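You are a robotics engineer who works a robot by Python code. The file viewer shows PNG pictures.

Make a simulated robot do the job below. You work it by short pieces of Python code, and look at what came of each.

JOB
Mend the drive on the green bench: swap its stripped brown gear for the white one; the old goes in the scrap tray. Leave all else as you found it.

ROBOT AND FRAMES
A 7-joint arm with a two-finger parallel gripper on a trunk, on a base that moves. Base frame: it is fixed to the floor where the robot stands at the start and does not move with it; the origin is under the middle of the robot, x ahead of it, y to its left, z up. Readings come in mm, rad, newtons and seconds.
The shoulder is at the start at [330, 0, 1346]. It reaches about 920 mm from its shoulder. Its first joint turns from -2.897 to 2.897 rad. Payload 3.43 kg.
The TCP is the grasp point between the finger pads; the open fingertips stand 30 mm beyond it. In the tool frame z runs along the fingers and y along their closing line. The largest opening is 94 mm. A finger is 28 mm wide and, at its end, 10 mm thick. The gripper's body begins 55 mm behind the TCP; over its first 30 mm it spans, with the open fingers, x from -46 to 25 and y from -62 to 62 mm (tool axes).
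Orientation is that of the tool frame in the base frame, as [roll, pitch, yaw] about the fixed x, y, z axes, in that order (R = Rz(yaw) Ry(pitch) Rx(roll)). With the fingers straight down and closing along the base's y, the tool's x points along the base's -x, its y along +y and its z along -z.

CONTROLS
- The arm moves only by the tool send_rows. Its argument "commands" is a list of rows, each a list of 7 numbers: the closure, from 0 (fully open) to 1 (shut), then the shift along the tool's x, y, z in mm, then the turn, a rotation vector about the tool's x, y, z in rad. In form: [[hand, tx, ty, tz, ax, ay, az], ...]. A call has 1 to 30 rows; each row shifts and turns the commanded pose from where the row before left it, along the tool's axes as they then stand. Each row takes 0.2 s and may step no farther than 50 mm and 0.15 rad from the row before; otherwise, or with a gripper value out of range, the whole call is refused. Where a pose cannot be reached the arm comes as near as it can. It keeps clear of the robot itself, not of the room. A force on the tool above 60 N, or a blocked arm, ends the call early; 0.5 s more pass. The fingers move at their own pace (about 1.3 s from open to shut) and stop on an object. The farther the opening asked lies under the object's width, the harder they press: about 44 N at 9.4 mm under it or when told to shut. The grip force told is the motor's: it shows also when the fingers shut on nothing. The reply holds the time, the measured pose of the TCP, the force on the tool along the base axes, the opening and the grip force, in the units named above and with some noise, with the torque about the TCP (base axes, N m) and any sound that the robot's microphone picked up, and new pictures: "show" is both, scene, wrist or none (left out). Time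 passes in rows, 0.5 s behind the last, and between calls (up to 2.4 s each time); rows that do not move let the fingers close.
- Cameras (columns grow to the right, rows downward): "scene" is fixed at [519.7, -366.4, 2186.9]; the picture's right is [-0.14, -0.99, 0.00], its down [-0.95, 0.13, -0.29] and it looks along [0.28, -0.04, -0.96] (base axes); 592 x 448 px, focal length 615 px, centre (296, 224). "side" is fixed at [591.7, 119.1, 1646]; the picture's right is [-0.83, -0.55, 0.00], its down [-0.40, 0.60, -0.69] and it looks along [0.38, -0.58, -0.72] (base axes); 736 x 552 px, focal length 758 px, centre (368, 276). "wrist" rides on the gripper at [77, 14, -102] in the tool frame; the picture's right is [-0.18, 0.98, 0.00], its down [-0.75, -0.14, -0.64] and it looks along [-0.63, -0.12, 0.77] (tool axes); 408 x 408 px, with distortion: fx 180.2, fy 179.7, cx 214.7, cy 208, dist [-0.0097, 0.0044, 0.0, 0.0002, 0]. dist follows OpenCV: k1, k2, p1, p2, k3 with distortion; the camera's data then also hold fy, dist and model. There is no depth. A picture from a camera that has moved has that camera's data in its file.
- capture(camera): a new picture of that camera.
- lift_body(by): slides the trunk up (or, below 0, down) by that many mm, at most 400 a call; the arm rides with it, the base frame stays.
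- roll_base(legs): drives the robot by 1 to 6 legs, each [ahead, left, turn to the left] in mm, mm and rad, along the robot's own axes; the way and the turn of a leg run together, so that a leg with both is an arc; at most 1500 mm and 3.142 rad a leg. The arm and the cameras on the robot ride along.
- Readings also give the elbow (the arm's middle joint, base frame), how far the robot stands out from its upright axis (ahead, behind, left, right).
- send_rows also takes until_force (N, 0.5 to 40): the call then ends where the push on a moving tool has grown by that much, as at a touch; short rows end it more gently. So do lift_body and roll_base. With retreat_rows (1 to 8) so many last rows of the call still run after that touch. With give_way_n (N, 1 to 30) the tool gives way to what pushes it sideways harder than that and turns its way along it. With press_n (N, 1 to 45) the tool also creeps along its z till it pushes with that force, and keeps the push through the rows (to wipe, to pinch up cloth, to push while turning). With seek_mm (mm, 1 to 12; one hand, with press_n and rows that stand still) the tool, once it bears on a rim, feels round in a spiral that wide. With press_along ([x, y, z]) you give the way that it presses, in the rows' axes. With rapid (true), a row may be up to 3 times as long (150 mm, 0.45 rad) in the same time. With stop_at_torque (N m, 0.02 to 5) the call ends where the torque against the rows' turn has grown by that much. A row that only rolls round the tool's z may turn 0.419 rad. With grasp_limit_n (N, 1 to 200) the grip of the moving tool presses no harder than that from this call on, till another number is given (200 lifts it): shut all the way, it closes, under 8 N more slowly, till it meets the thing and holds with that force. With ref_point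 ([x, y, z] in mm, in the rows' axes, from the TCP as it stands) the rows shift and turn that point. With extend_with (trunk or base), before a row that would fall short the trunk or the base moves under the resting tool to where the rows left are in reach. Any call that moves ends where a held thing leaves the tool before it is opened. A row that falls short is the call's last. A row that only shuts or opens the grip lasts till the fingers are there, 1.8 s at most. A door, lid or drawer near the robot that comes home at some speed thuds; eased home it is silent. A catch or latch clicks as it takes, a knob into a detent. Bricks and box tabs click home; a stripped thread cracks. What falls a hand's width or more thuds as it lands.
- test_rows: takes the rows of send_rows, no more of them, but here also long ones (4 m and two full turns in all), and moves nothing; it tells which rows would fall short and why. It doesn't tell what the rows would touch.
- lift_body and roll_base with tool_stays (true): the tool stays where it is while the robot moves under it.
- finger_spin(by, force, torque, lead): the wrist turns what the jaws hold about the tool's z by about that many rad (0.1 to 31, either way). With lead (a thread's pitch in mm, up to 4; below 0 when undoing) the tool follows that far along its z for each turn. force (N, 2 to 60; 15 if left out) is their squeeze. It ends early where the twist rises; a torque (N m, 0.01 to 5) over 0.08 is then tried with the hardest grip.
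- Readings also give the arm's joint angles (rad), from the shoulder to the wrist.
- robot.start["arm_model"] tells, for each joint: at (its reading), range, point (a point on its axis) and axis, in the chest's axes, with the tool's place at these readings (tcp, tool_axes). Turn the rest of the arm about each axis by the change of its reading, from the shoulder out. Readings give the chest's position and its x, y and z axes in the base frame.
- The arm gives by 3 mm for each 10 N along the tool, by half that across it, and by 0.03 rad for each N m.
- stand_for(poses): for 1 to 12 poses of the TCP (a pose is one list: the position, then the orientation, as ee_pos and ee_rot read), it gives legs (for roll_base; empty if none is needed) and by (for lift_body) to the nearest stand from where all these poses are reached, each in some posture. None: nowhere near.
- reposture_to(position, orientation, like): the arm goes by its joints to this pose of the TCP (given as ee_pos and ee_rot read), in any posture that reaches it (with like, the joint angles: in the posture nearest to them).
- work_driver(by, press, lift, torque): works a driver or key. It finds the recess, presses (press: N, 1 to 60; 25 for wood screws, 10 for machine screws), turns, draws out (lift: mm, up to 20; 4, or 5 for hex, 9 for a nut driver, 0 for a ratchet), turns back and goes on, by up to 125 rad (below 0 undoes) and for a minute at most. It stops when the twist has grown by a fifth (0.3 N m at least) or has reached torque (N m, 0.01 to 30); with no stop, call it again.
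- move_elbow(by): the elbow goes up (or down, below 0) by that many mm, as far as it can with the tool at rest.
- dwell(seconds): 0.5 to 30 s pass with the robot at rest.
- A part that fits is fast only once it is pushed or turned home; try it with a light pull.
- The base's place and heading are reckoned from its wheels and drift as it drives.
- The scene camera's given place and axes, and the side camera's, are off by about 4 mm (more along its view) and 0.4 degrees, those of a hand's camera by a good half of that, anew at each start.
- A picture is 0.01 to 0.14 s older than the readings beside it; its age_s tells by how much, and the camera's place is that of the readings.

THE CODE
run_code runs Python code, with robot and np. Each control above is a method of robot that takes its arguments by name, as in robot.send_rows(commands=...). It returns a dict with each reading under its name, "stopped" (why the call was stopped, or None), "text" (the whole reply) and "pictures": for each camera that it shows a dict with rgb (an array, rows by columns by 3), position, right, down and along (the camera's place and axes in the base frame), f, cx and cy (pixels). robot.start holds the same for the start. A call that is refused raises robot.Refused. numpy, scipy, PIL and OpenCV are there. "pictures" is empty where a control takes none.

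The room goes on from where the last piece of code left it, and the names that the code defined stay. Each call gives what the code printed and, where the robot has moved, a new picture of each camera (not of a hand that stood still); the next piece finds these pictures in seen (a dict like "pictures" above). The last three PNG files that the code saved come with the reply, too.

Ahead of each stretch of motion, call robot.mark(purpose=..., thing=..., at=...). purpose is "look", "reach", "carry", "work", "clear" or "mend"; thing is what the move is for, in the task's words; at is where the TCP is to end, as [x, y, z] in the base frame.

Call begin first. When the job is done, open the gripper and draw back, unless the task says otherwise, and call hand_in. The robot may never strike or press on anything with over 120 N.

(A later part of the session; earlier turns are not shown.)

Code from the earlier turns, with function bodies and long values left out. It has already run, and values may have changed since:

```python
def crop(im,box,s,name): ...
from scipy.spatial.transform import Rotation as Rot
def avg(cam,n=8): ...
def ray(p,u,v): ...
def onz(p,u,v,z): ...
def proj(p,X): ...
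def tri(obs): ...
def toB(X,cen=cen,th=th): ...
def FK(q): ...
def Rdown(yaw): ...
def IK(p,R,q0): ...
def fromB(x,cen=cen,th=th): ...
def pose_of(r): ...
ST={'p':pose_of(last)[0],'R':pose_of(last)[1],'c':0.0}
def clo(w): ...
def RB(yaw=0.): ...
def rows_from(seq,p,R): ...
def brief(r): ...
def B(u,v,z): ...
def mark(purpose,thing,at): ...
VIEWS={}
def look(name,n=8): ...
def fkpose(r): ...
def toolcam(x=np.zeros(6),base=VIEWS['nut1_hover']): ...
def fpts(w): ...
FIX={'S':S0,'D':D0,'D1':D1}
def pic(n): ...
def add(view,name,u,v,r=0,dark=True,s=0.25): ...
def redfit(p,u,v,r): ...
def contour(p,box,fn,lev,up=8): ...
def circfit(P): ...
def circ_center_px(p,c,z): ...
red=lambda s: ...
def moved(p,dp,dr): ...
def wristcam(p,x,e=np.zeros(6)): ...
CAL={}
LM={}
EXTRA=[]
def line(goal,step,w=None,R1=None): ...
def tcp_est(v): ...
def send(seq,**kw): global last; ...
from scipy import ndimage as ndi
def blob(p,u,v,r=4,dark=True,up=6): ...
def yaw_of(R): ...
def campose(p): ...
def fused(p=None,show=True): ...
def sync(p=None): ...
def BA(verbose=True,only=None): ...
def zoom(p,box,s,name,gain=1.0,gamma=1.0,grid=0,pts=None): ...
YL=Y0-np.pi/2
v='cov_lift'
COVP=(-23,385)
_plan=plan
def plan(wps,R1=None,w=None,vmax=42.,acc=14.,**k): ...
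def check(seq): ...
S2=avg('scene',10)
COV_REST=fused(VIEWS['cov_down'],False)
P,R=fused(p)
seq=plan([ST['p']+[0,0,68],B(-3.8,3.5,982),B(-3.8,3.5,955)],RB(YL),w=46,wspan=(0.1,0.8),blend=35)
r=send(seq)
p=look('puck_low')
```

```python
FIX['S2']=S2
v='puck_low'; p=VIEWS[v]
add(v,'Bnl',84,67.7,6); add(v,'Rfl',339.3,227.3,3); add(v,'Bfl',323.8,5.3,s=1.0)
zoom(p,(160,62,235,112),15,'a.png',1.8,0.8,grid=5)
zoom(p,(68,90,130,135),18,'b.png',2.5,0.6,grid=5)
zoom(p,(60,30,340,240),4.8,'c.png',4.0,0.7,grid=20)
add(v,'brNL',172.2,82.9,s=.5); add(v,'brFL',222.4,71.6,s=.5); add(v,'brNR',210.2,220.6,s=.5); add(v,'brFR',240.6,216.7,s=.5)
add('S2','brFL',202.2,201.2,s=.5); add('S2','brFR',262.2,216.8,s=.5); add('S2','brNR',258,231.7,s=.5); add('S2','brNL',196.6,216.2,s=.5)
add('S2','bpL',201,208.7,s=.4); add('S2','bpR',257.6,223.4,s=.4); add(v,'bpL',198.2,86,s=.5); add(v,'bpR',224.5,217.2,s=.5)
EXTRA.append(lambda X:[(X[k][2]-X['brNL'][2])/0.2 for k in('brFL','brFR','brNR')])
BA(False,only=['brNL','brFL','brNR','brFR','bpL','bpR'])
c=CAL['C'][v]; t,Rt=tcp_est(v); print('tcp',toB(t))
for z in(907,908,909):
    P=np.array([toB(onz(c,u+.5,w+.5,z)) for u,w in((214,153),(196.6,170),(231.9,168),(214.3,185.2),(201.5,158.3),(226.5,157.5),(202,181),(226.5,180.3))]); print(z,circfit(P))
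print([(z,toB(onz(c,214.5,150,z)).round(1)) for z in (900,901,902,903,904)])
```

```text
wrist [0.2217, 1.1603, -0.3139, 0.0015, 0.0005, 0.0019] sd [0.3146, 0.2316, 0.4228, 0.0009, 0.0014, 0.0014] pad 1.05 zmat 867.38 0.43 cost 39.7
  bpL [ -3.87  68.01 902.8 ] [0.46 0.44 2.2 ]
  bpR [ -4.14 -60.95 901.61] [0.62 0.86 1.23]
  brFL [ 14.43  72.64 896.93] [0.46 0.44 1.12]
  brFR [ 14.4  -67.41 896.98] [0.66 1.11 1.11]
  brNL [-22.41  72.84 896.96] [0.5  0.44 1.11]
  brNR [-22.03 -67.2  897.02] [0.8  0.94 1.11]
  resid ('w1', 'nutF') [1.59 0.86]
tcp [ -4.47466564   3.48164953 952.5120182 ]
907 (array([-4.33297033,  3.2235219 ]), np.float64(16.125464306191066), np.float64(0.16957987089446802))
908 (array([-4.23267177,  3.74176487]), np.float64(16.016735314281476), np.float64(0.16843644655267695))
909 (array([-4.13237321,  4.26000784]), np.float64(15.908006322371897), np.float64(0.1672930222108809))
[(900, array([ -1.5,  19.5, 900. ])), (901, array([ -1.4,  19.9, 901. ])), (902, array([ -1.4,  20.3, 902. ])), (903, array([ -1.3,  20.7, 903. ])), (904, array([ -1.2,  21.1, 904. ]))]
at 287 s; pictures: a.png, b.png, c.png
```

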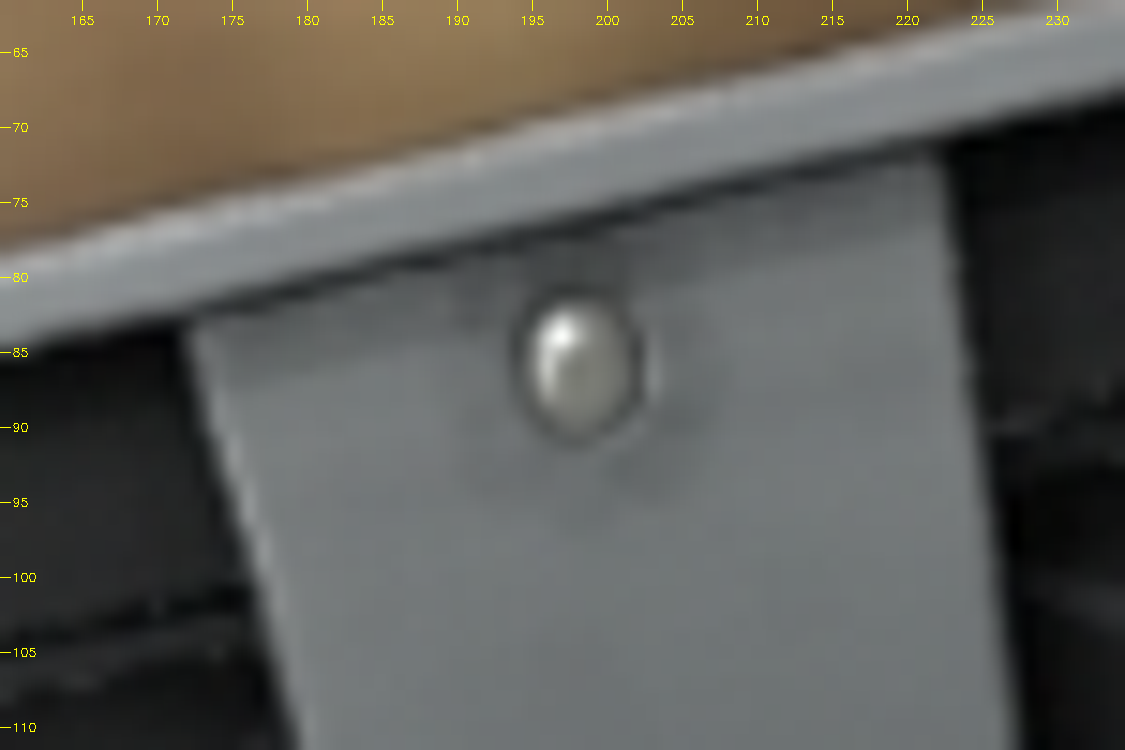

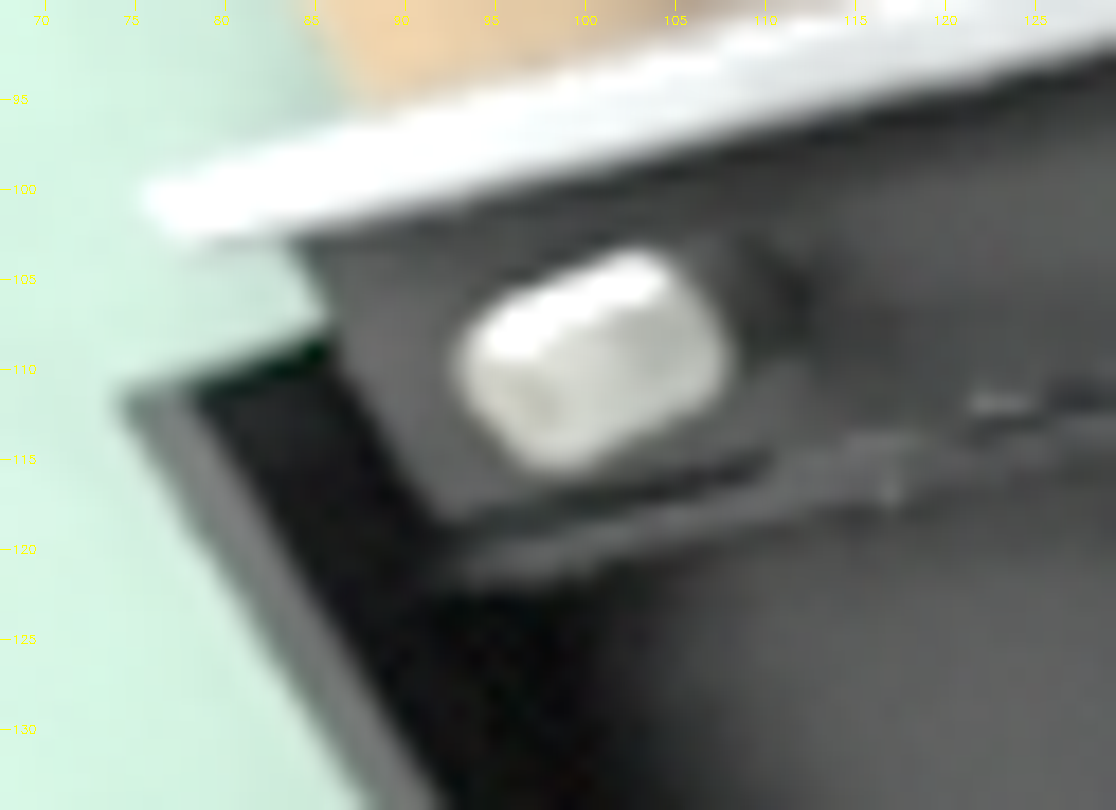

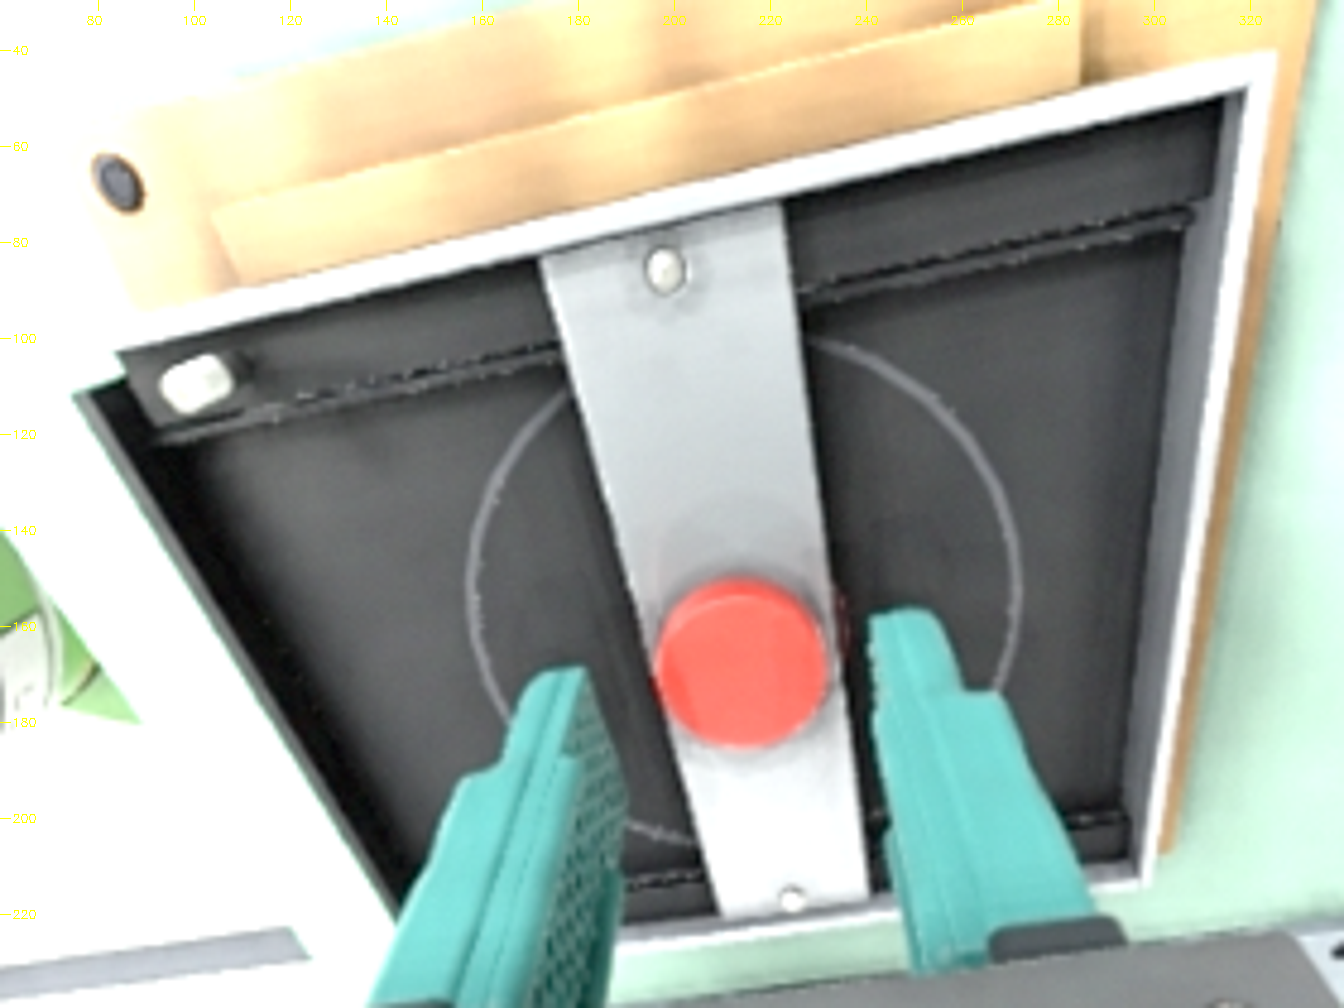

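```python
def resync(v):
    t,Rt=tcp_est(v); print('resync by',(toB(t)-toB(ST['p'])).round(2)); ST['p']=t.copy()
resync('puck_low')
g=B(-4.2,3.7,931.0)
r=send(plan([g],w=39,vmax=9,acc=5)+[(g,ST['R'],1.0)],grasp_limit_n=20)
p=look('puck_grip'); fused(p)
zoom(p,(165,130,265,225),11,'a.png',1.8,0.8,grid=5)
mark('carry',"the drive's red clamp",B(18,-300,905))
r=send([(ST['p']+[0,0,z],ST['R'],1.0) for z in (1.5,3.5,6.5,10,14,18,22,26)],until_force=12)
p=look('puck_lift'); fused(p)
zoom(p,(165,110,265,225),9,'b.png',1.8,0.8,grid=5)
```

```text
resync by [-0.67 -0.02 -2.49]
t 289.5 B [ -5.09   4.16 932.5 ] rot [-0.0038  0.0004 -1.5657] cmd-meas [ 0.89 -0.46 -1.5 ] w 30.3 g 16.6 F [0.3, -0.2, 0.7] T [-0.03, -0.02, 0.0] stopped None
    joints allow a turn about the tool's z of: [2.269, -4.189]
   cam [ -4.05   3.76 931.57] [-0.0013  0.0022 -0.    ] yaw -1.5666
   ee [ -5.09   4.16 932.5 ] [-0.0022  0.0026  0.001 ] yaw -1.5666
   fk [ -5.01   4.56 932.57] [-0.0022  0.0031  0.0012] yaw -1.5666
   cmd [ -4.2   3.7 931. ] [ 0.     -0.     -0.0002] yaw -1.5666
t 292.3 B [ -4.94   5.09 958.7 ] rot [-0.0038  0.0004 -1.5657] cmd-meas [ 0.74 -1.39 -1.7 ] w 30.3 g 16.6 F [0.7, 0.0, -0.8] T [-0.03, 0.01, 0.0] stopped None
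    joints allow a turn about the tool's z of: [1.92, -4.189]
   cam [ -3.93   3.83 958.17] [-0.0004  0.0033 -0.    ] yaw -1.5673
   ee [ -4.94   5.09 958.7 ] [-0.0022  0.0026  0.0016] yaw -1.5673
   fk [ -5.24   3.4  958.7 ] [-0.0023  0.0028  0.0003] yaw -1.5673
   cmd [ -4.2   3.7 957. ] [ 0.     -0.      0.0005] yaw -1.5673
at 292 s; pictures: scene, wrist, side, a.png, b.png
```

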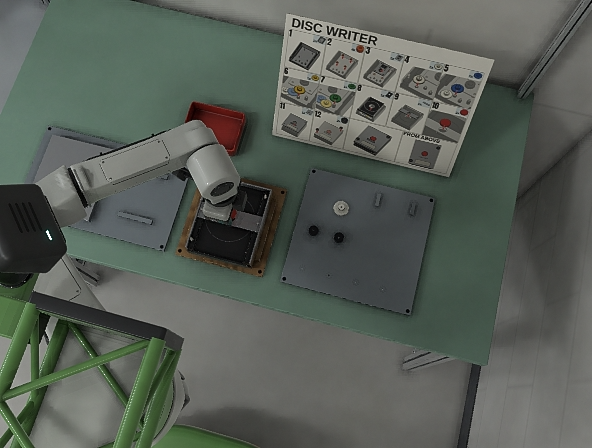

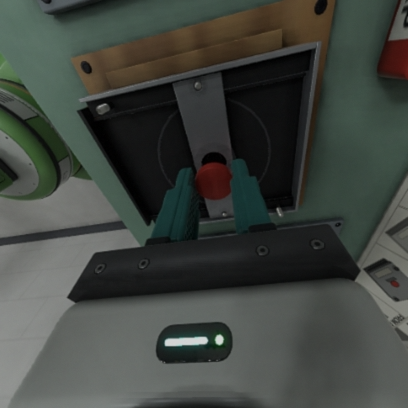

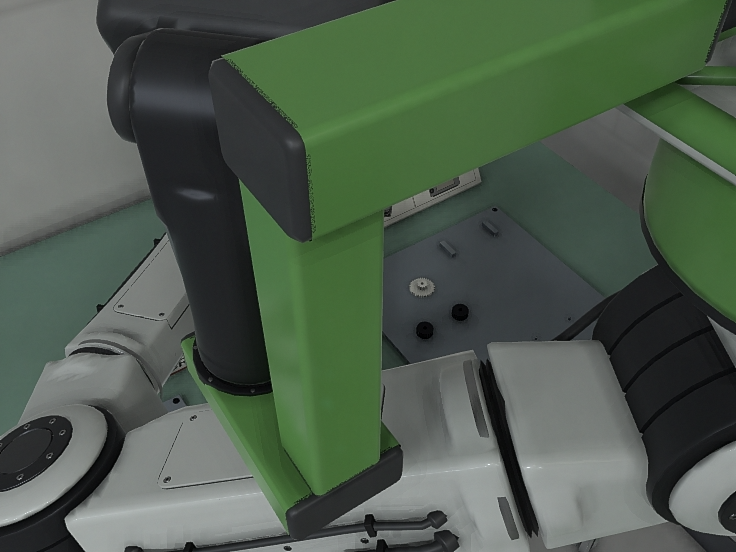

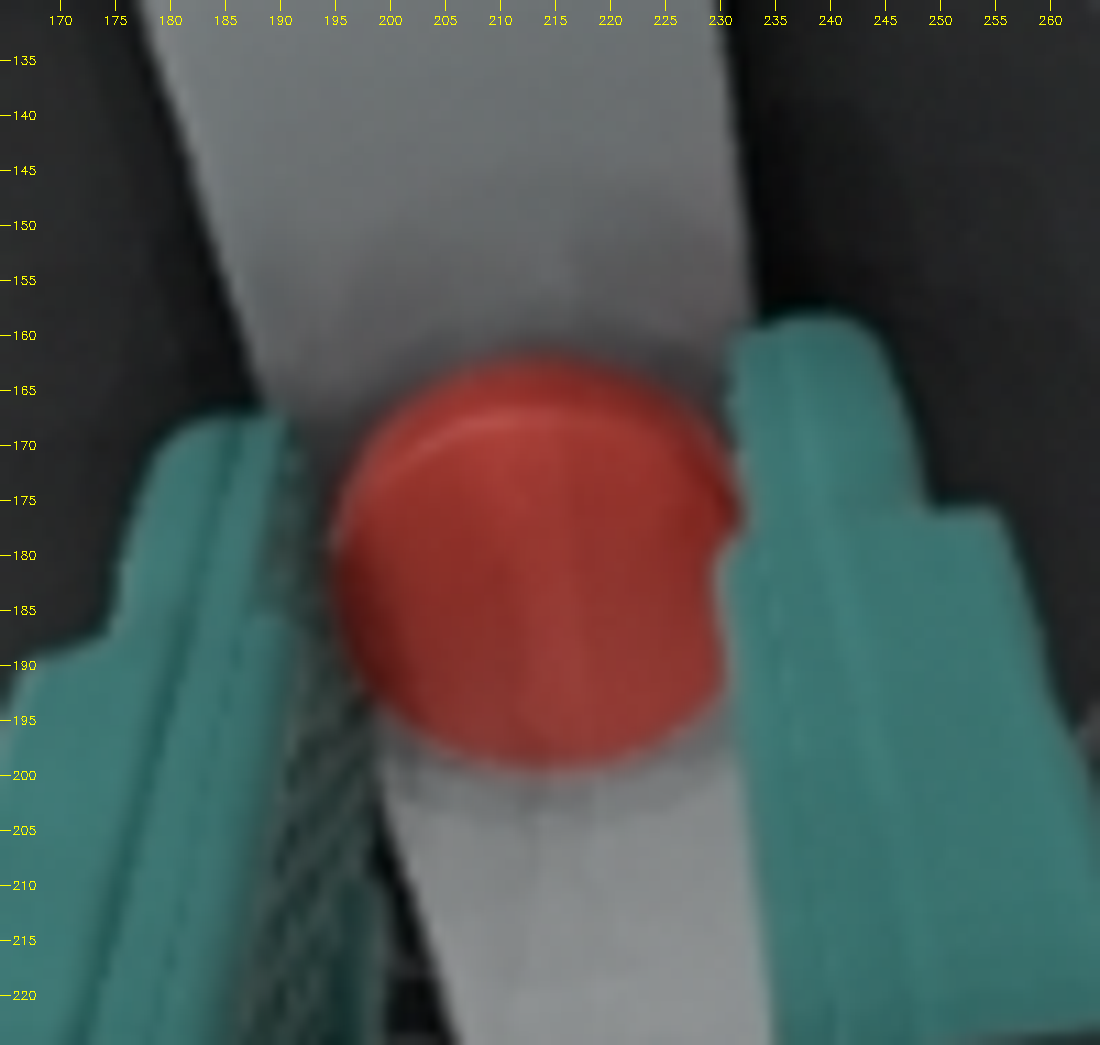

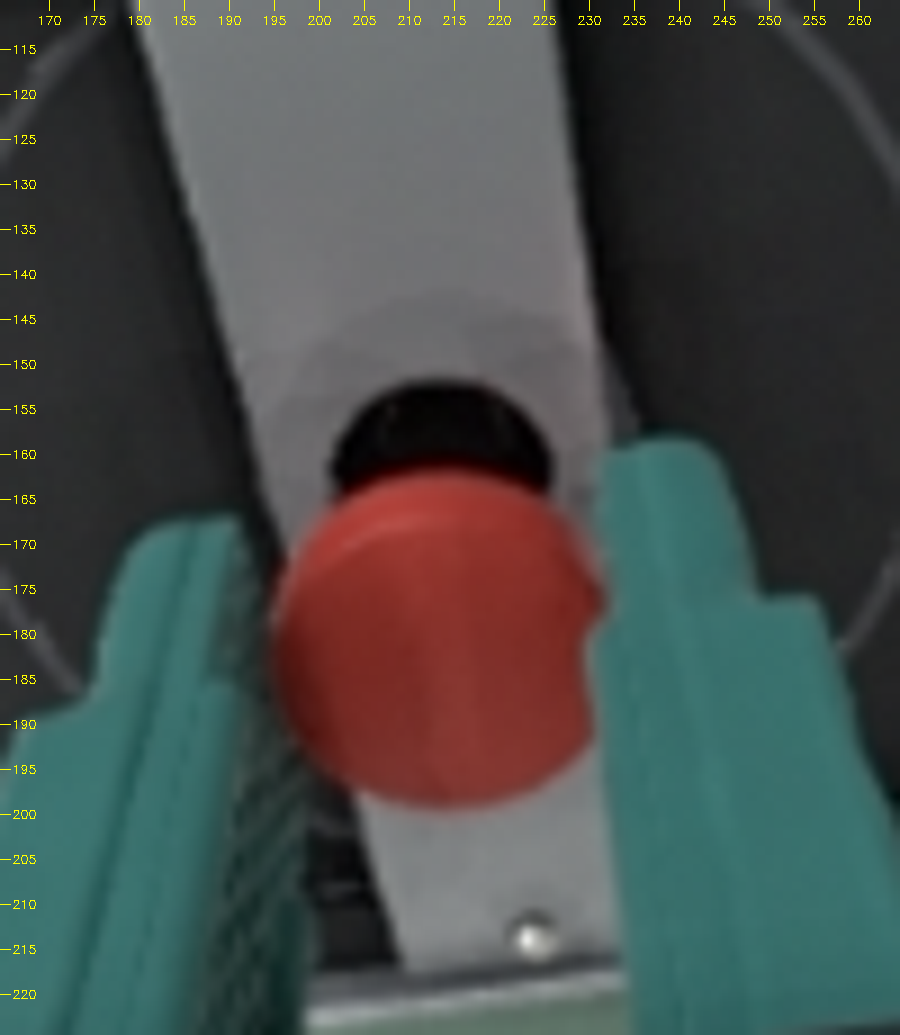

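```python
PK=(18,-305)
seq=plan([ST['p']+[0,0,15],B(*PK,968),B(*PK,916)],blend=30)
check(seq); r=send(seq)
p=look('puck_over')
r=send(line(ST['p']+[0,0,-20],1.5),until_force=2.5); print(toB(r['elbow']))
p=look('puck_down'); P,R=fused(p); PUCK_REST=toB(P)
zoom(p,(0,0,408,260),3.3,'b.png',1.8,0.8,grid=20,pts=proj(wristcam(p,CAL['w']),[LM[k] for k in LM])-.5)
D2=avg('side',8); zoom(D2,(400,190,630,420),4.5,'a.png',1.6,grid=20)
```

```text
12 every row is in reach
t 295.1 B [  15.24 -304.59  916.1 ] rot [-0.0058 -0.0005 -1.5657] cmd-meas [ 2.76 -0.41 -0.1 ] w 30.3 g 16.5 F [0.3, 0.3, -0.6] T [-0.01, -0.02, -0.05] stopped None
    joints allow a turn about the tool's z of: [2.618, -3.84]
t 298.0 B [  16.44 -304.09  902.4 ] rot [-0.0038  0.0004 -1.5657] cmd-meas [ 1.56 -0.91  0.  ] w 30.3 g 16.6 F [0.2, -0.2, 1.3] T [0.01, -0.01, 0.03] stopped stopped in row 12: the force on the tool changed by as much as was asked; the commanded pose now lies on the row's line, as far along as the tool got
    joints allow a turn about the tool's z of: [2.618, -3.84]
    stopped in row 12: the force on the tool changed by as much as was asked; the commanded pose now lies on the row's line, as far along as the tool got
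[ -64.78939166   10.95259822 1172.8       ]
   cam [  17.26 -305.39  903.1 ] [-0.0003  0.0018  0.    ] yaw -1.568
   ee [  16.44 -304.09  902.4 ] [-0.0022  0.0026  0.0023] yaw -1.568
   fk [  16.58 -305.02  904.01] [-0.003   0.002   0.0001] yaw -1.568
   cmd [  18.  -305.   902.4] [ 0.     -0.      0.0012] yaw -1.568
at 298 s; pictures: scene, wrist, side, b.png, a.png
```

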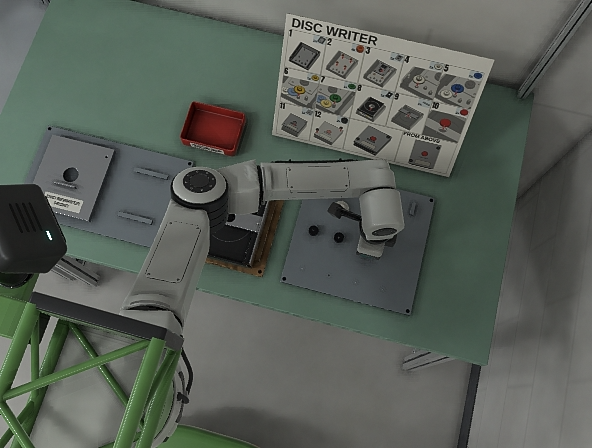

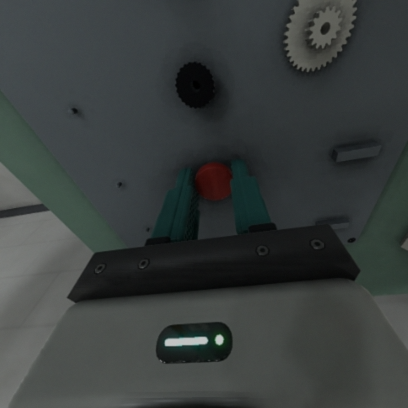

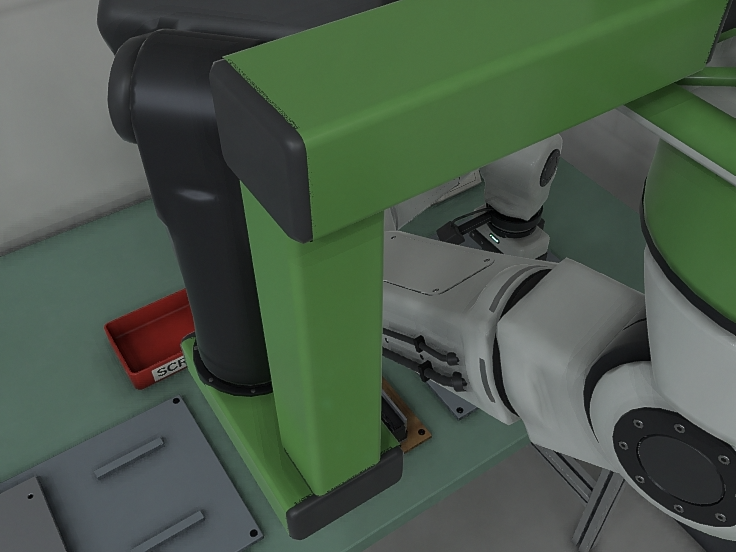

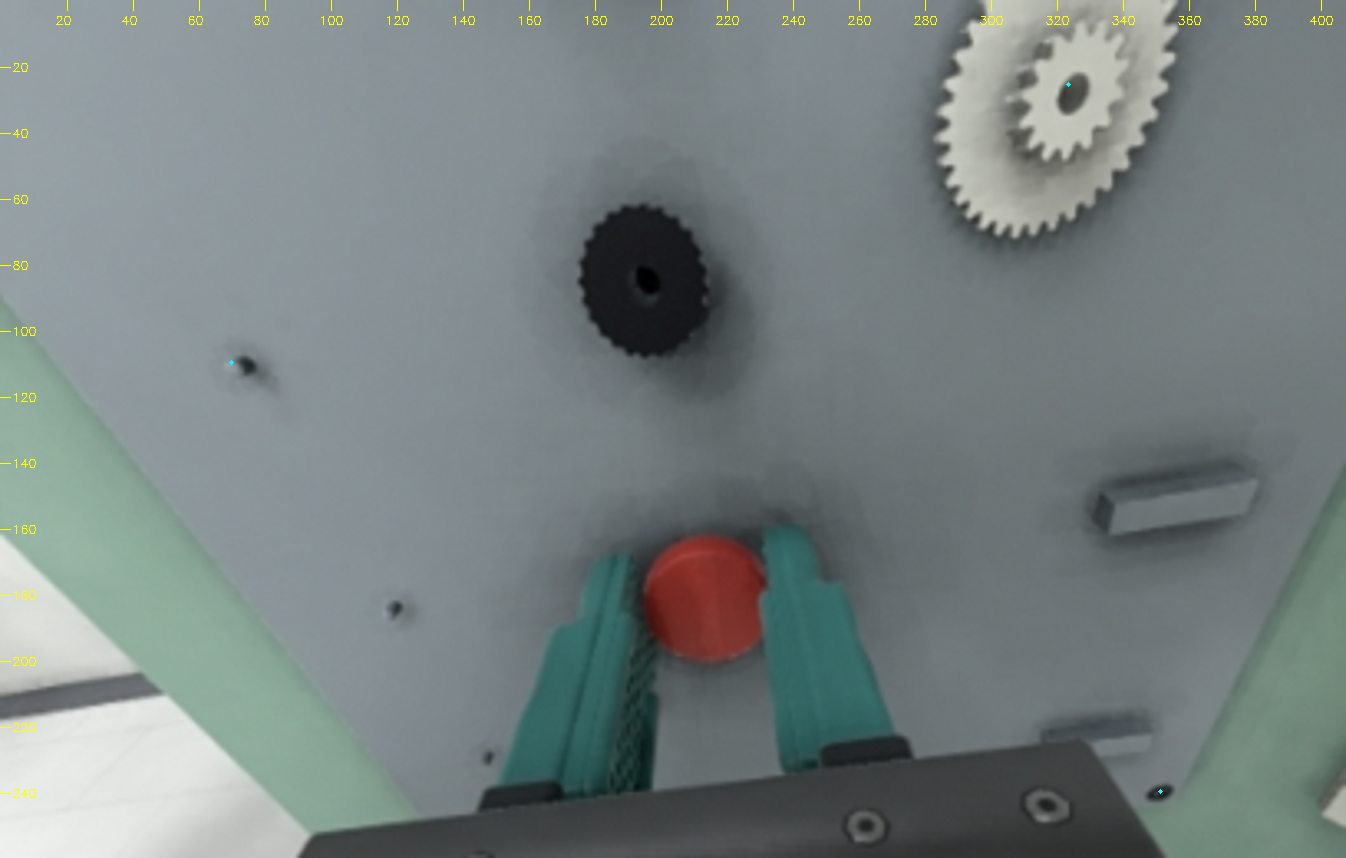

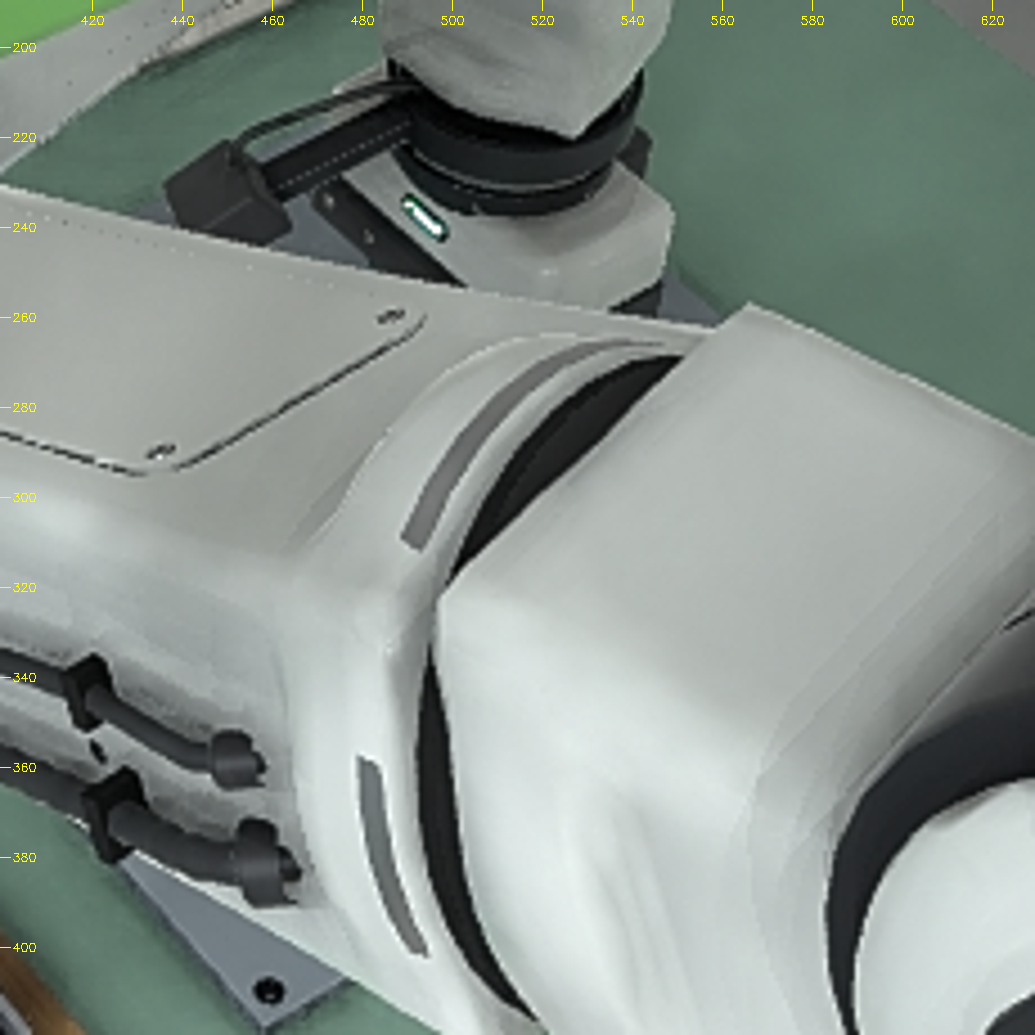

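```python
v='puck_down'; add(v,'white',324.7,27.8,s=.5); add(v,'Rfr',351,239.8,4); add(v,'pin2',71,109.8,s=.8)
for v in('puck_grip','puck_lift'):
    c=wristcam(VIEWS[v],CAL['w'])
    for k,rr in(('Bnl',6),('Rfl',3)):
        u,w=proj(c,LM[k])-.5
        if w<232: add(v,k,u,w,rr)
add('puck_lift','bpR',224.1,213.9,s=.5); add('puck_lift','brNR',209.5,217.2,s=.6)
BA(False,only=['white','pin2','brNL','bpL','bpR'])
def ridge(p,X,n,half=4):
    # brightest point along the image direction n about the projection of X
    g=p['rgb'].mean(2); u=proj(p,X)-.5; d=proj(p,X+n)-.5-u; d/=np.linalg.norm(d)
    s=np.arange(-half,half+.01,0.1); val=ndi.map_coordinates(g,[u[1]+s*d[1],u[0]+s*d[0]],order=3)
    w=np.clip(val-0.5*(val.max()+np.median(val)),0,None); return u+d*(w*s).sum()/w.sum()+.5,val.max()-np.median(val)
for v in('puck_low','puck_lift','puck_grip'):
    c=CAL['C'][v]; pts=[]
    for a in list(np.radians([35,45,55,65,75,85,95]))+list(np.radians([265,275,285,295,305,315,325])):
        n=B(np.sin(a),np.cos(a),0)-B(0,0,0); q,cn=ridge(c,B(-3.9,3.5,890)+51*n,n,6)
        if cn>5: pts.append(q)
    for z in(886,890,894):
        cc,rr,e=circfit(np.array([toB(onz(c,*q,z)) for q in pts])); print(v,len(pts),z,cc.round(2),rr.round(2),e.round(2))
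c=CAL['C']['puck_lift']
for z in(897,899,901):
    print('hole',z,circfit(np.array([toB(onz(c,u+.5,w+.5,z)) for u,w in((213.5,151.7),(201.4,161.5),(225.9,161),(205,154.7),(222,154.3))])))
c=CAL['C']['puck_down']
print([toB(onz(c,u+.5,w+.5,876)).round(1).tolist() for u,w in((337,152.5),(336,161.5),(381,145),(376,154.5),(348.7,222),(346,227.5))])
print([toB(onz(c,u+.5,w+.5,868)).round(1).tolist() for u,w in((332,148),(331,156.5),(374,140.5))])
```

```text
wrist [0.3213, 1.1484, -0.4618, 0.0015, 0.0005, 0.0018] sd [0.299, 0.2187, 0.4009, 0.0009, 0.0014, 0.0013] pad 1.1 zmat 867.48 0.42 cost 35.6
  bpL [ -4.11  68.19 903.68] [0.45 0.42 2.17]
  bpR [ -4.1  -60.35 902.87] [0.54 0.75 1.06]
  brNL [-22.27  73.06 899.79] [0.47 0.42 0.9 ]
  pin2 [ -68.03 -236.45  871.52] [0.5  0.46 1.07]
  white [  88.16 -226.04  877.5 ] [0.41 0.46 0.63]
  resid ('w1', 'nutF') [1.59 0.86]
puck_low 14 886 [-4.11  4.  ] 54.36 2.05
puck_low 14 890 [-3.77  5.8 ] 53.08 2.0
puck_low 14 894 [-3.43  7.6 ] 51.8 1.95
puck_lift 14 886 [-5.02  0.59] 56.32 0.16
puck_lift 14 890 [-4.65  2.44] 55.03 0.16
puck_lift 14 894 [-4.27  4.29] 53.73 0.15
puck_grip 14 886 [-4.87 -0.31] 56.82 0.07
puck_grip 14 890 [-4.44  1.91] 55.28 0.07
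puck_grip 14 894 [-4.01  4.13] 53.74 0.07
hole 897 (array([-4.5372036 ,  2.08394721]), np.float64(12.178414540865555), np.float64(0.0986671582857149))
hole 899 (array([-4.34309144,  3.05338992]), np.float64(12.028999315627178), np.float64(0.09745662504024433))
hole 901 (array([-4.14897929,  4.02283263]), np.float64(11.879584090388711), np.float64(0.09624609179476985))
[[111.6, -297.6, 876.0], [112.6, -305.1, 876.0], [141.6, -297.3, 876.0], [140.8, -304.5, 876.0], [141.3, -376.9, 876.0], [140.8, -385.0, 876.0]]
[[111.8, -297.3, 868.0], [112.6, -304.6, 868.0], [141.7, -296.9, 868.0]]
at 298 s; pictures: none, as the robot has not moved
```

```python
mark('clear',"the drive's red clamp",ST['p']+[0,0,40])
r=send([(ST['p'],ST['R'],clo(42))])
mark('reach',"the drive's bridge",B(-3.9,3.5,925.5))
seq=plan([ST['p']+[0,0,62],B(-3.9,3.5,968),B(-3.9,3.5,940)],w=47,wspan=(0.1,0.8),blend=32)
check(seq); r=send(seq)
p=look('br_low'); fused(p)
zoom(p,(0,0,408,260),3.3,'b.png',2.2,0.8,grid=20,pts=proj(wristcam(p,CAL['w']),[LM[k] for k in LM])-.5)
zoom(p,(165,130,265,235),10,'a.png',2.5,0.7,grid=5)
```

```text
t 298.8 B [  16.62 -304.01  902.  ] rot [-0.0038  0.0004 -1.5657] cmd-meas [ 1.38 -0.99  0.4 ] w 41.4 g 0.1 F [-0.9, -0.7, -0.9] T [-0.01, 0.02, 0.03] stopped None
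    mean force: [0.02, 0.25, 0.82]
    joints allow a turn about the tool's z of: [2.618, -3.84]
13 every row is in reach
t 301.9 B [ -4.72   3.01 941.2 ] rot [-0.001  -0.0035 -1.5677] cmd-meas [ 0.82  0.49 -1.2 ] w 46.9 g 0.2 F [0.2, 0.8, 1.1] T [0.01, 0.01, 0.01] stopped None
    joints allow a turn about the tool's z of: [2.269, -4.189]
   cam [ -2.62   2.3  939.87] [-0.0022  0.0006 -0.    ] yaw -1.5668
   ee [ -4.72   3.01 941.2 ] [-0.0028 -0.0016 -0.0009] yaw -1.5668
   fk [ -4.73   2.3  942.04] [-0.003  -0.0009  0.0002] yaw -1.5668
   cmd [ -3.9   3.5 940. ] [ 0. -0. -0.] yaw -1.5668
at 302 s; pictures: scene, wrist, side, b.png, a.png
```

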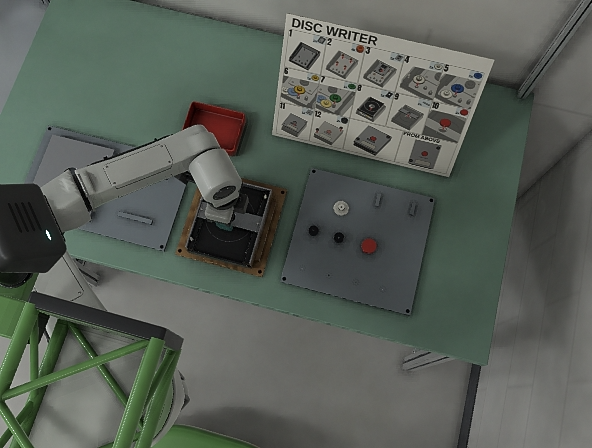

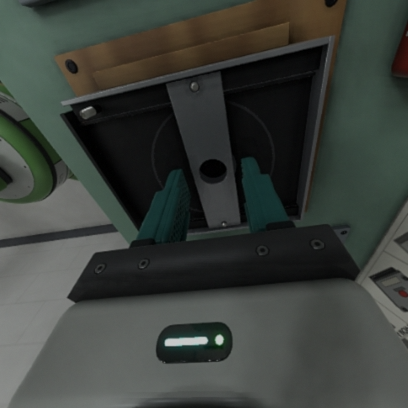

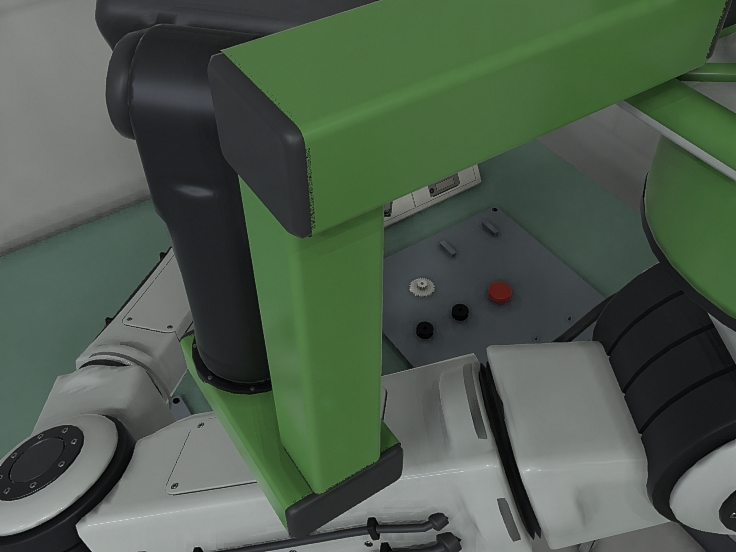

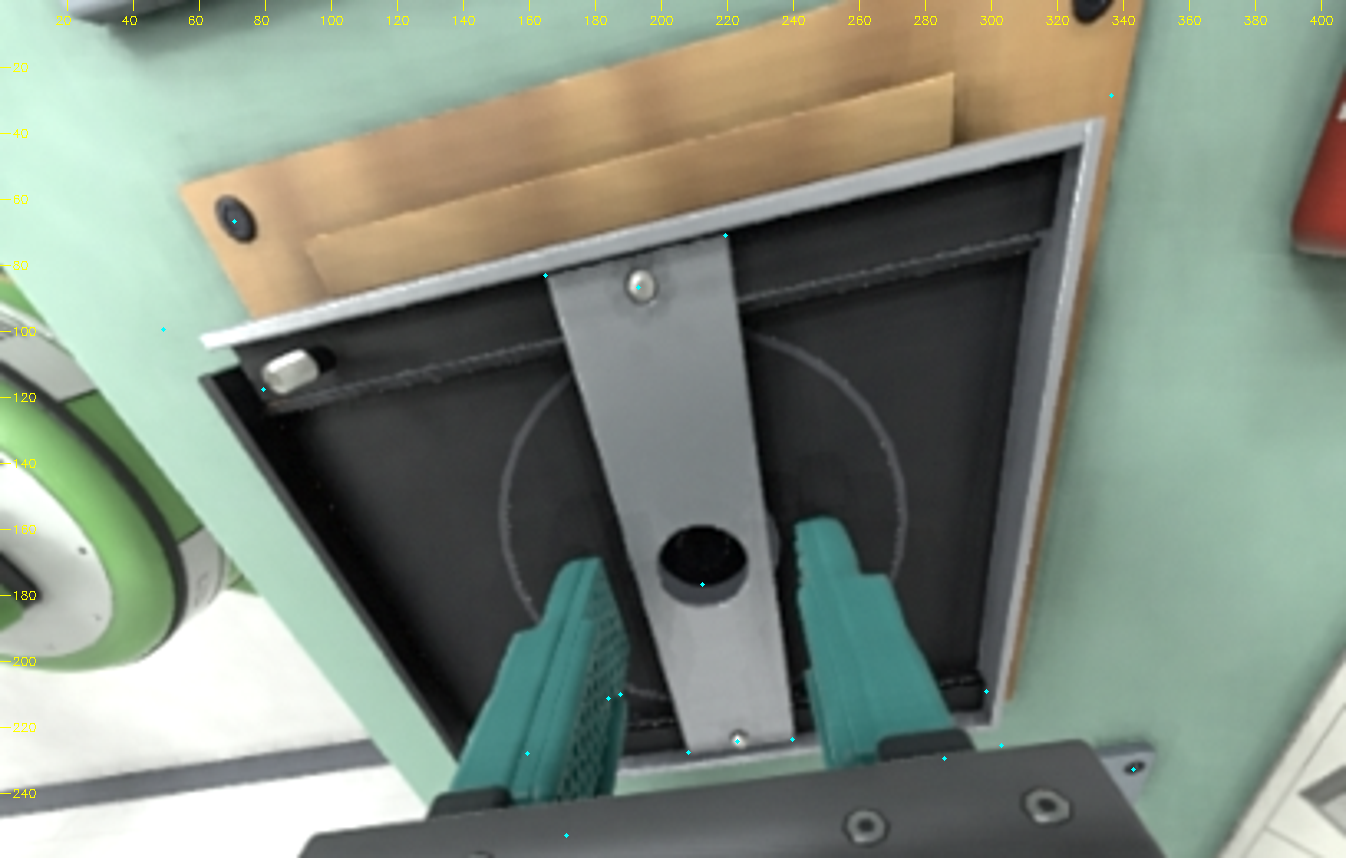

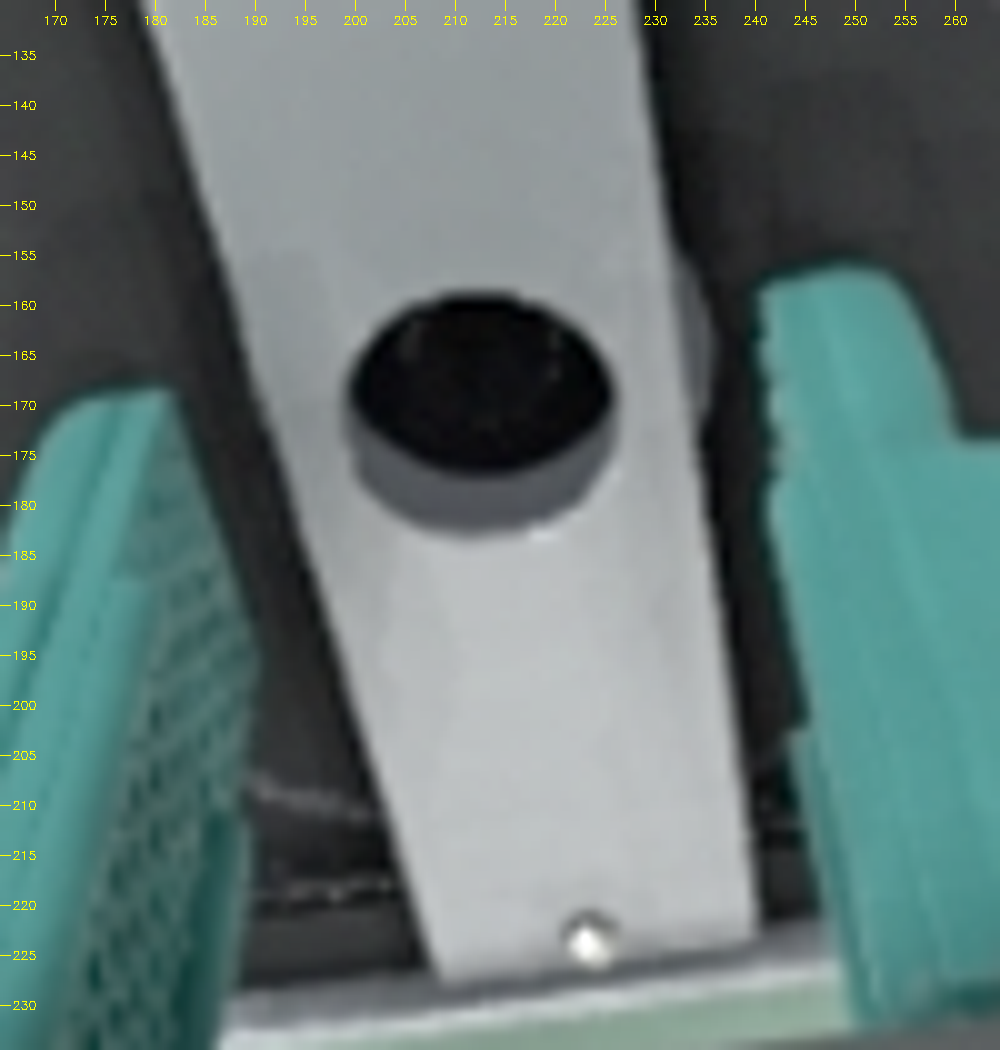

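```python
v='br_low'; add(v,'Bnl',71.3,66,7); add(v,'Rfl',343.5,232,3); add(v,'bpR',223.4,223.7,s=.5); add(v,'bpL',193.8,86.3,s=.6); add(v,'brNR',208.5,227.8,s=.5); add(v,'brFR',240.4,222.9,s=.5); add(v,'brNL',165.3,82.9,s=.6); add(v,'brFL',220.8,71,s=.6)
BA(False,only=['bpL','bpR','brNL','brFL','brNR','brFR'])
resync(v)
g=B(-4.0,3.6,925.2)
r=send(plan([g],w=43,vmax=4.5,acc=4),until_force=4)
if not r['stopped']:
    r=send([(g,ST['R'],1.0)],grasp_limit_n=25)
p=look('br_grip'); fused(p)
zoom(p,(165,130,265,235),10,'a.png',2.5,0.7,grid=5)
```

```text
wrist [0.3235, 1.1416, -0.4633, 0.0015, 0.0004, 0.0019] sd [0.2974, 0.2184, 0.3994, 0.0009, 0.0014, 0.0013] pad 1.1 zmat 867.46 0.42 cost 37.5
  bpL [ -4.06  68.13 903.78] [0.41 0.36 2.08]
  bpR [ -4.12 -60.34 902.81] [0.51 0.74 0.98]
  brFL [ 14.16  72.71 899.97] [0.37 0.37 0.86]
  brFR [ 14.12 -65.39 899.97] [0.51 0.77 0.84]
  brNL [-22.27  73.02 899.97] [0.4  0.36 0.83]
  brNR [-22.13 -65.79 899.98] [0.57 0.7  0.84]
  resid ('w1', 'nutF') [1.59 0.86]
resync by [ 0.64 -1.16  0.1 ]
t 303.6 B [ -5.76   5.5  925.6 ] rot [-0.0014 -0.0025 -1.5697] cmd-meas [ 1.76 -1.9  -0.4 ] w 42.5 g 0.0 F [0.8, 0.4, -0.3] T [0.01, 0.02, 0.02] stopped None
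    joints allow a turn about the tool's z of: [2.269, -4.189]
t 304.9 B [ -5.13   5.55 927.1 ] rot [-0.0018 -0.0014 -1.5697] cmd-meas [ 1.13 -1.95 -1.9 ] w 35.3 g 26.0 F [0.1, 0.5, 0.5] T [0.0, -0.02, -0.02] stopped None
    mean force: [-0.03, -0.05, 0.41]
    joints allow a turn about the tool's z of: [2.269, -4.189]
   cam [ -4.98   5.57 925.06] [-0.0008  0.0004 -0.    ] yaw -1.5687
   ee [ -5.13   5.55 927.1 ] [-0.0021  0.0002 -0.0009] yaw -1.5687
   fk [ -5.72   5.13 927.3 ] [-0.0021 -0.0004 -0.0019] yaw -1.5687
   cmd [ -4.    3.6 925.2] [ 0.     -0.      0.0019] yaw -1.5687
at 305 s; pictures: scene, wrist, side, a.png
```

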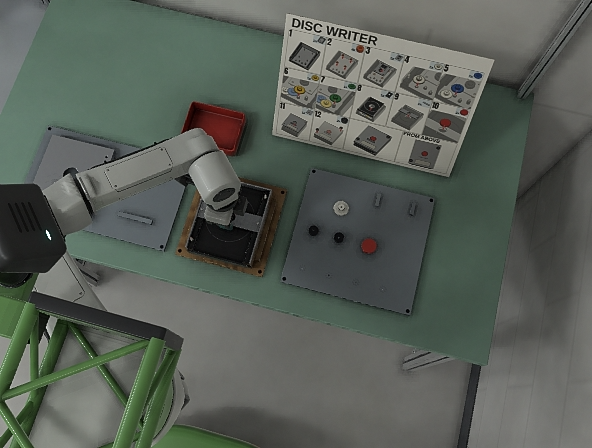

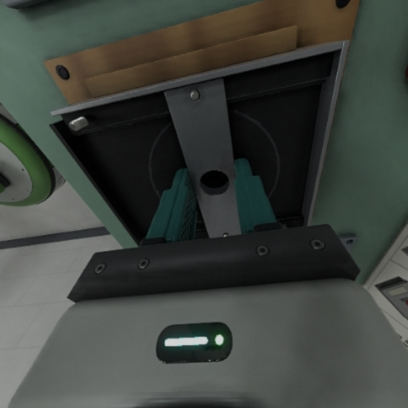

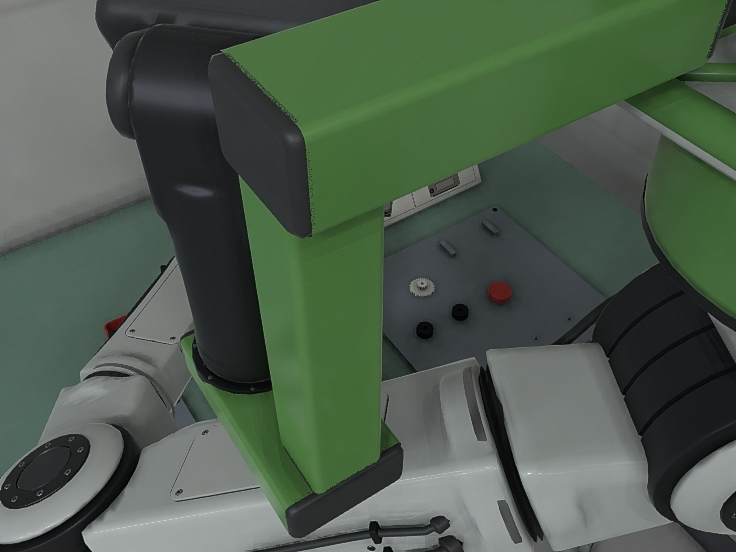

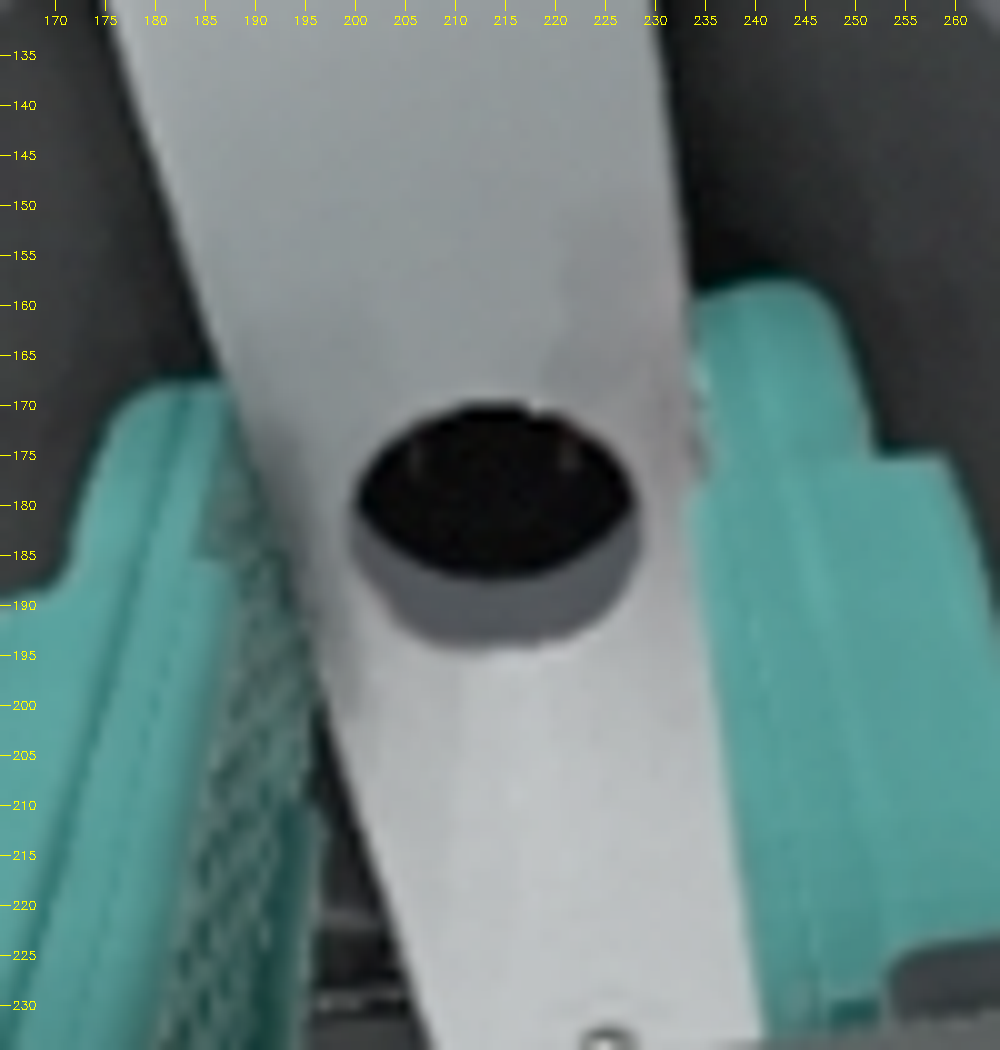

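```python
mark('carry',"the drive's bridge",B(126.5,-339,903))
r=send([(ST['p']+[0,0,z],ST['R'],1.0) for z in (1.5,3.5,6,9,12,15)],until_force=10)
p=look('br_lift'); fused(p)
zoom(p,(0,0,408,260),3.3,'b.png',2.2,0.8,grid=20)
zoom(p,(155,62,240,118),13,'a.png',2.0,0.8,grid=5)
```

```text
t 306.6 B [ -6.13   5.34 942.1 ] rot [-0.0018 -0.0014 -1.5697] cmd-meas [ 2.13 -1.74 -1.9 ] w 35.2 g 25.8 F [0.0, 0.5, -0.3] T [-0.03, 0.0, 0.02] stopped None
    joints allow a turn about the tool's z of: [2.269, -4.189]
   cam [ -5.14   4.72 941.63] [-0.0031 -0.0018 -0.    ] yaw -1.5687
   ee [ -6.13   5.34 942.1 ] [-0.0021  0.0002 -0.0009] yaw -1.5687
   fk [ -6.83   4.78 942.82] [-0.0006 -0.0009 -0.0007] yaw -1.5687
   cmd [ -4.    3.6 940.2] [ 0.     -0.      0.0019] yaw -1.5687
at 307 s; pictures: scene, wrist, side, b.png, a.png
```

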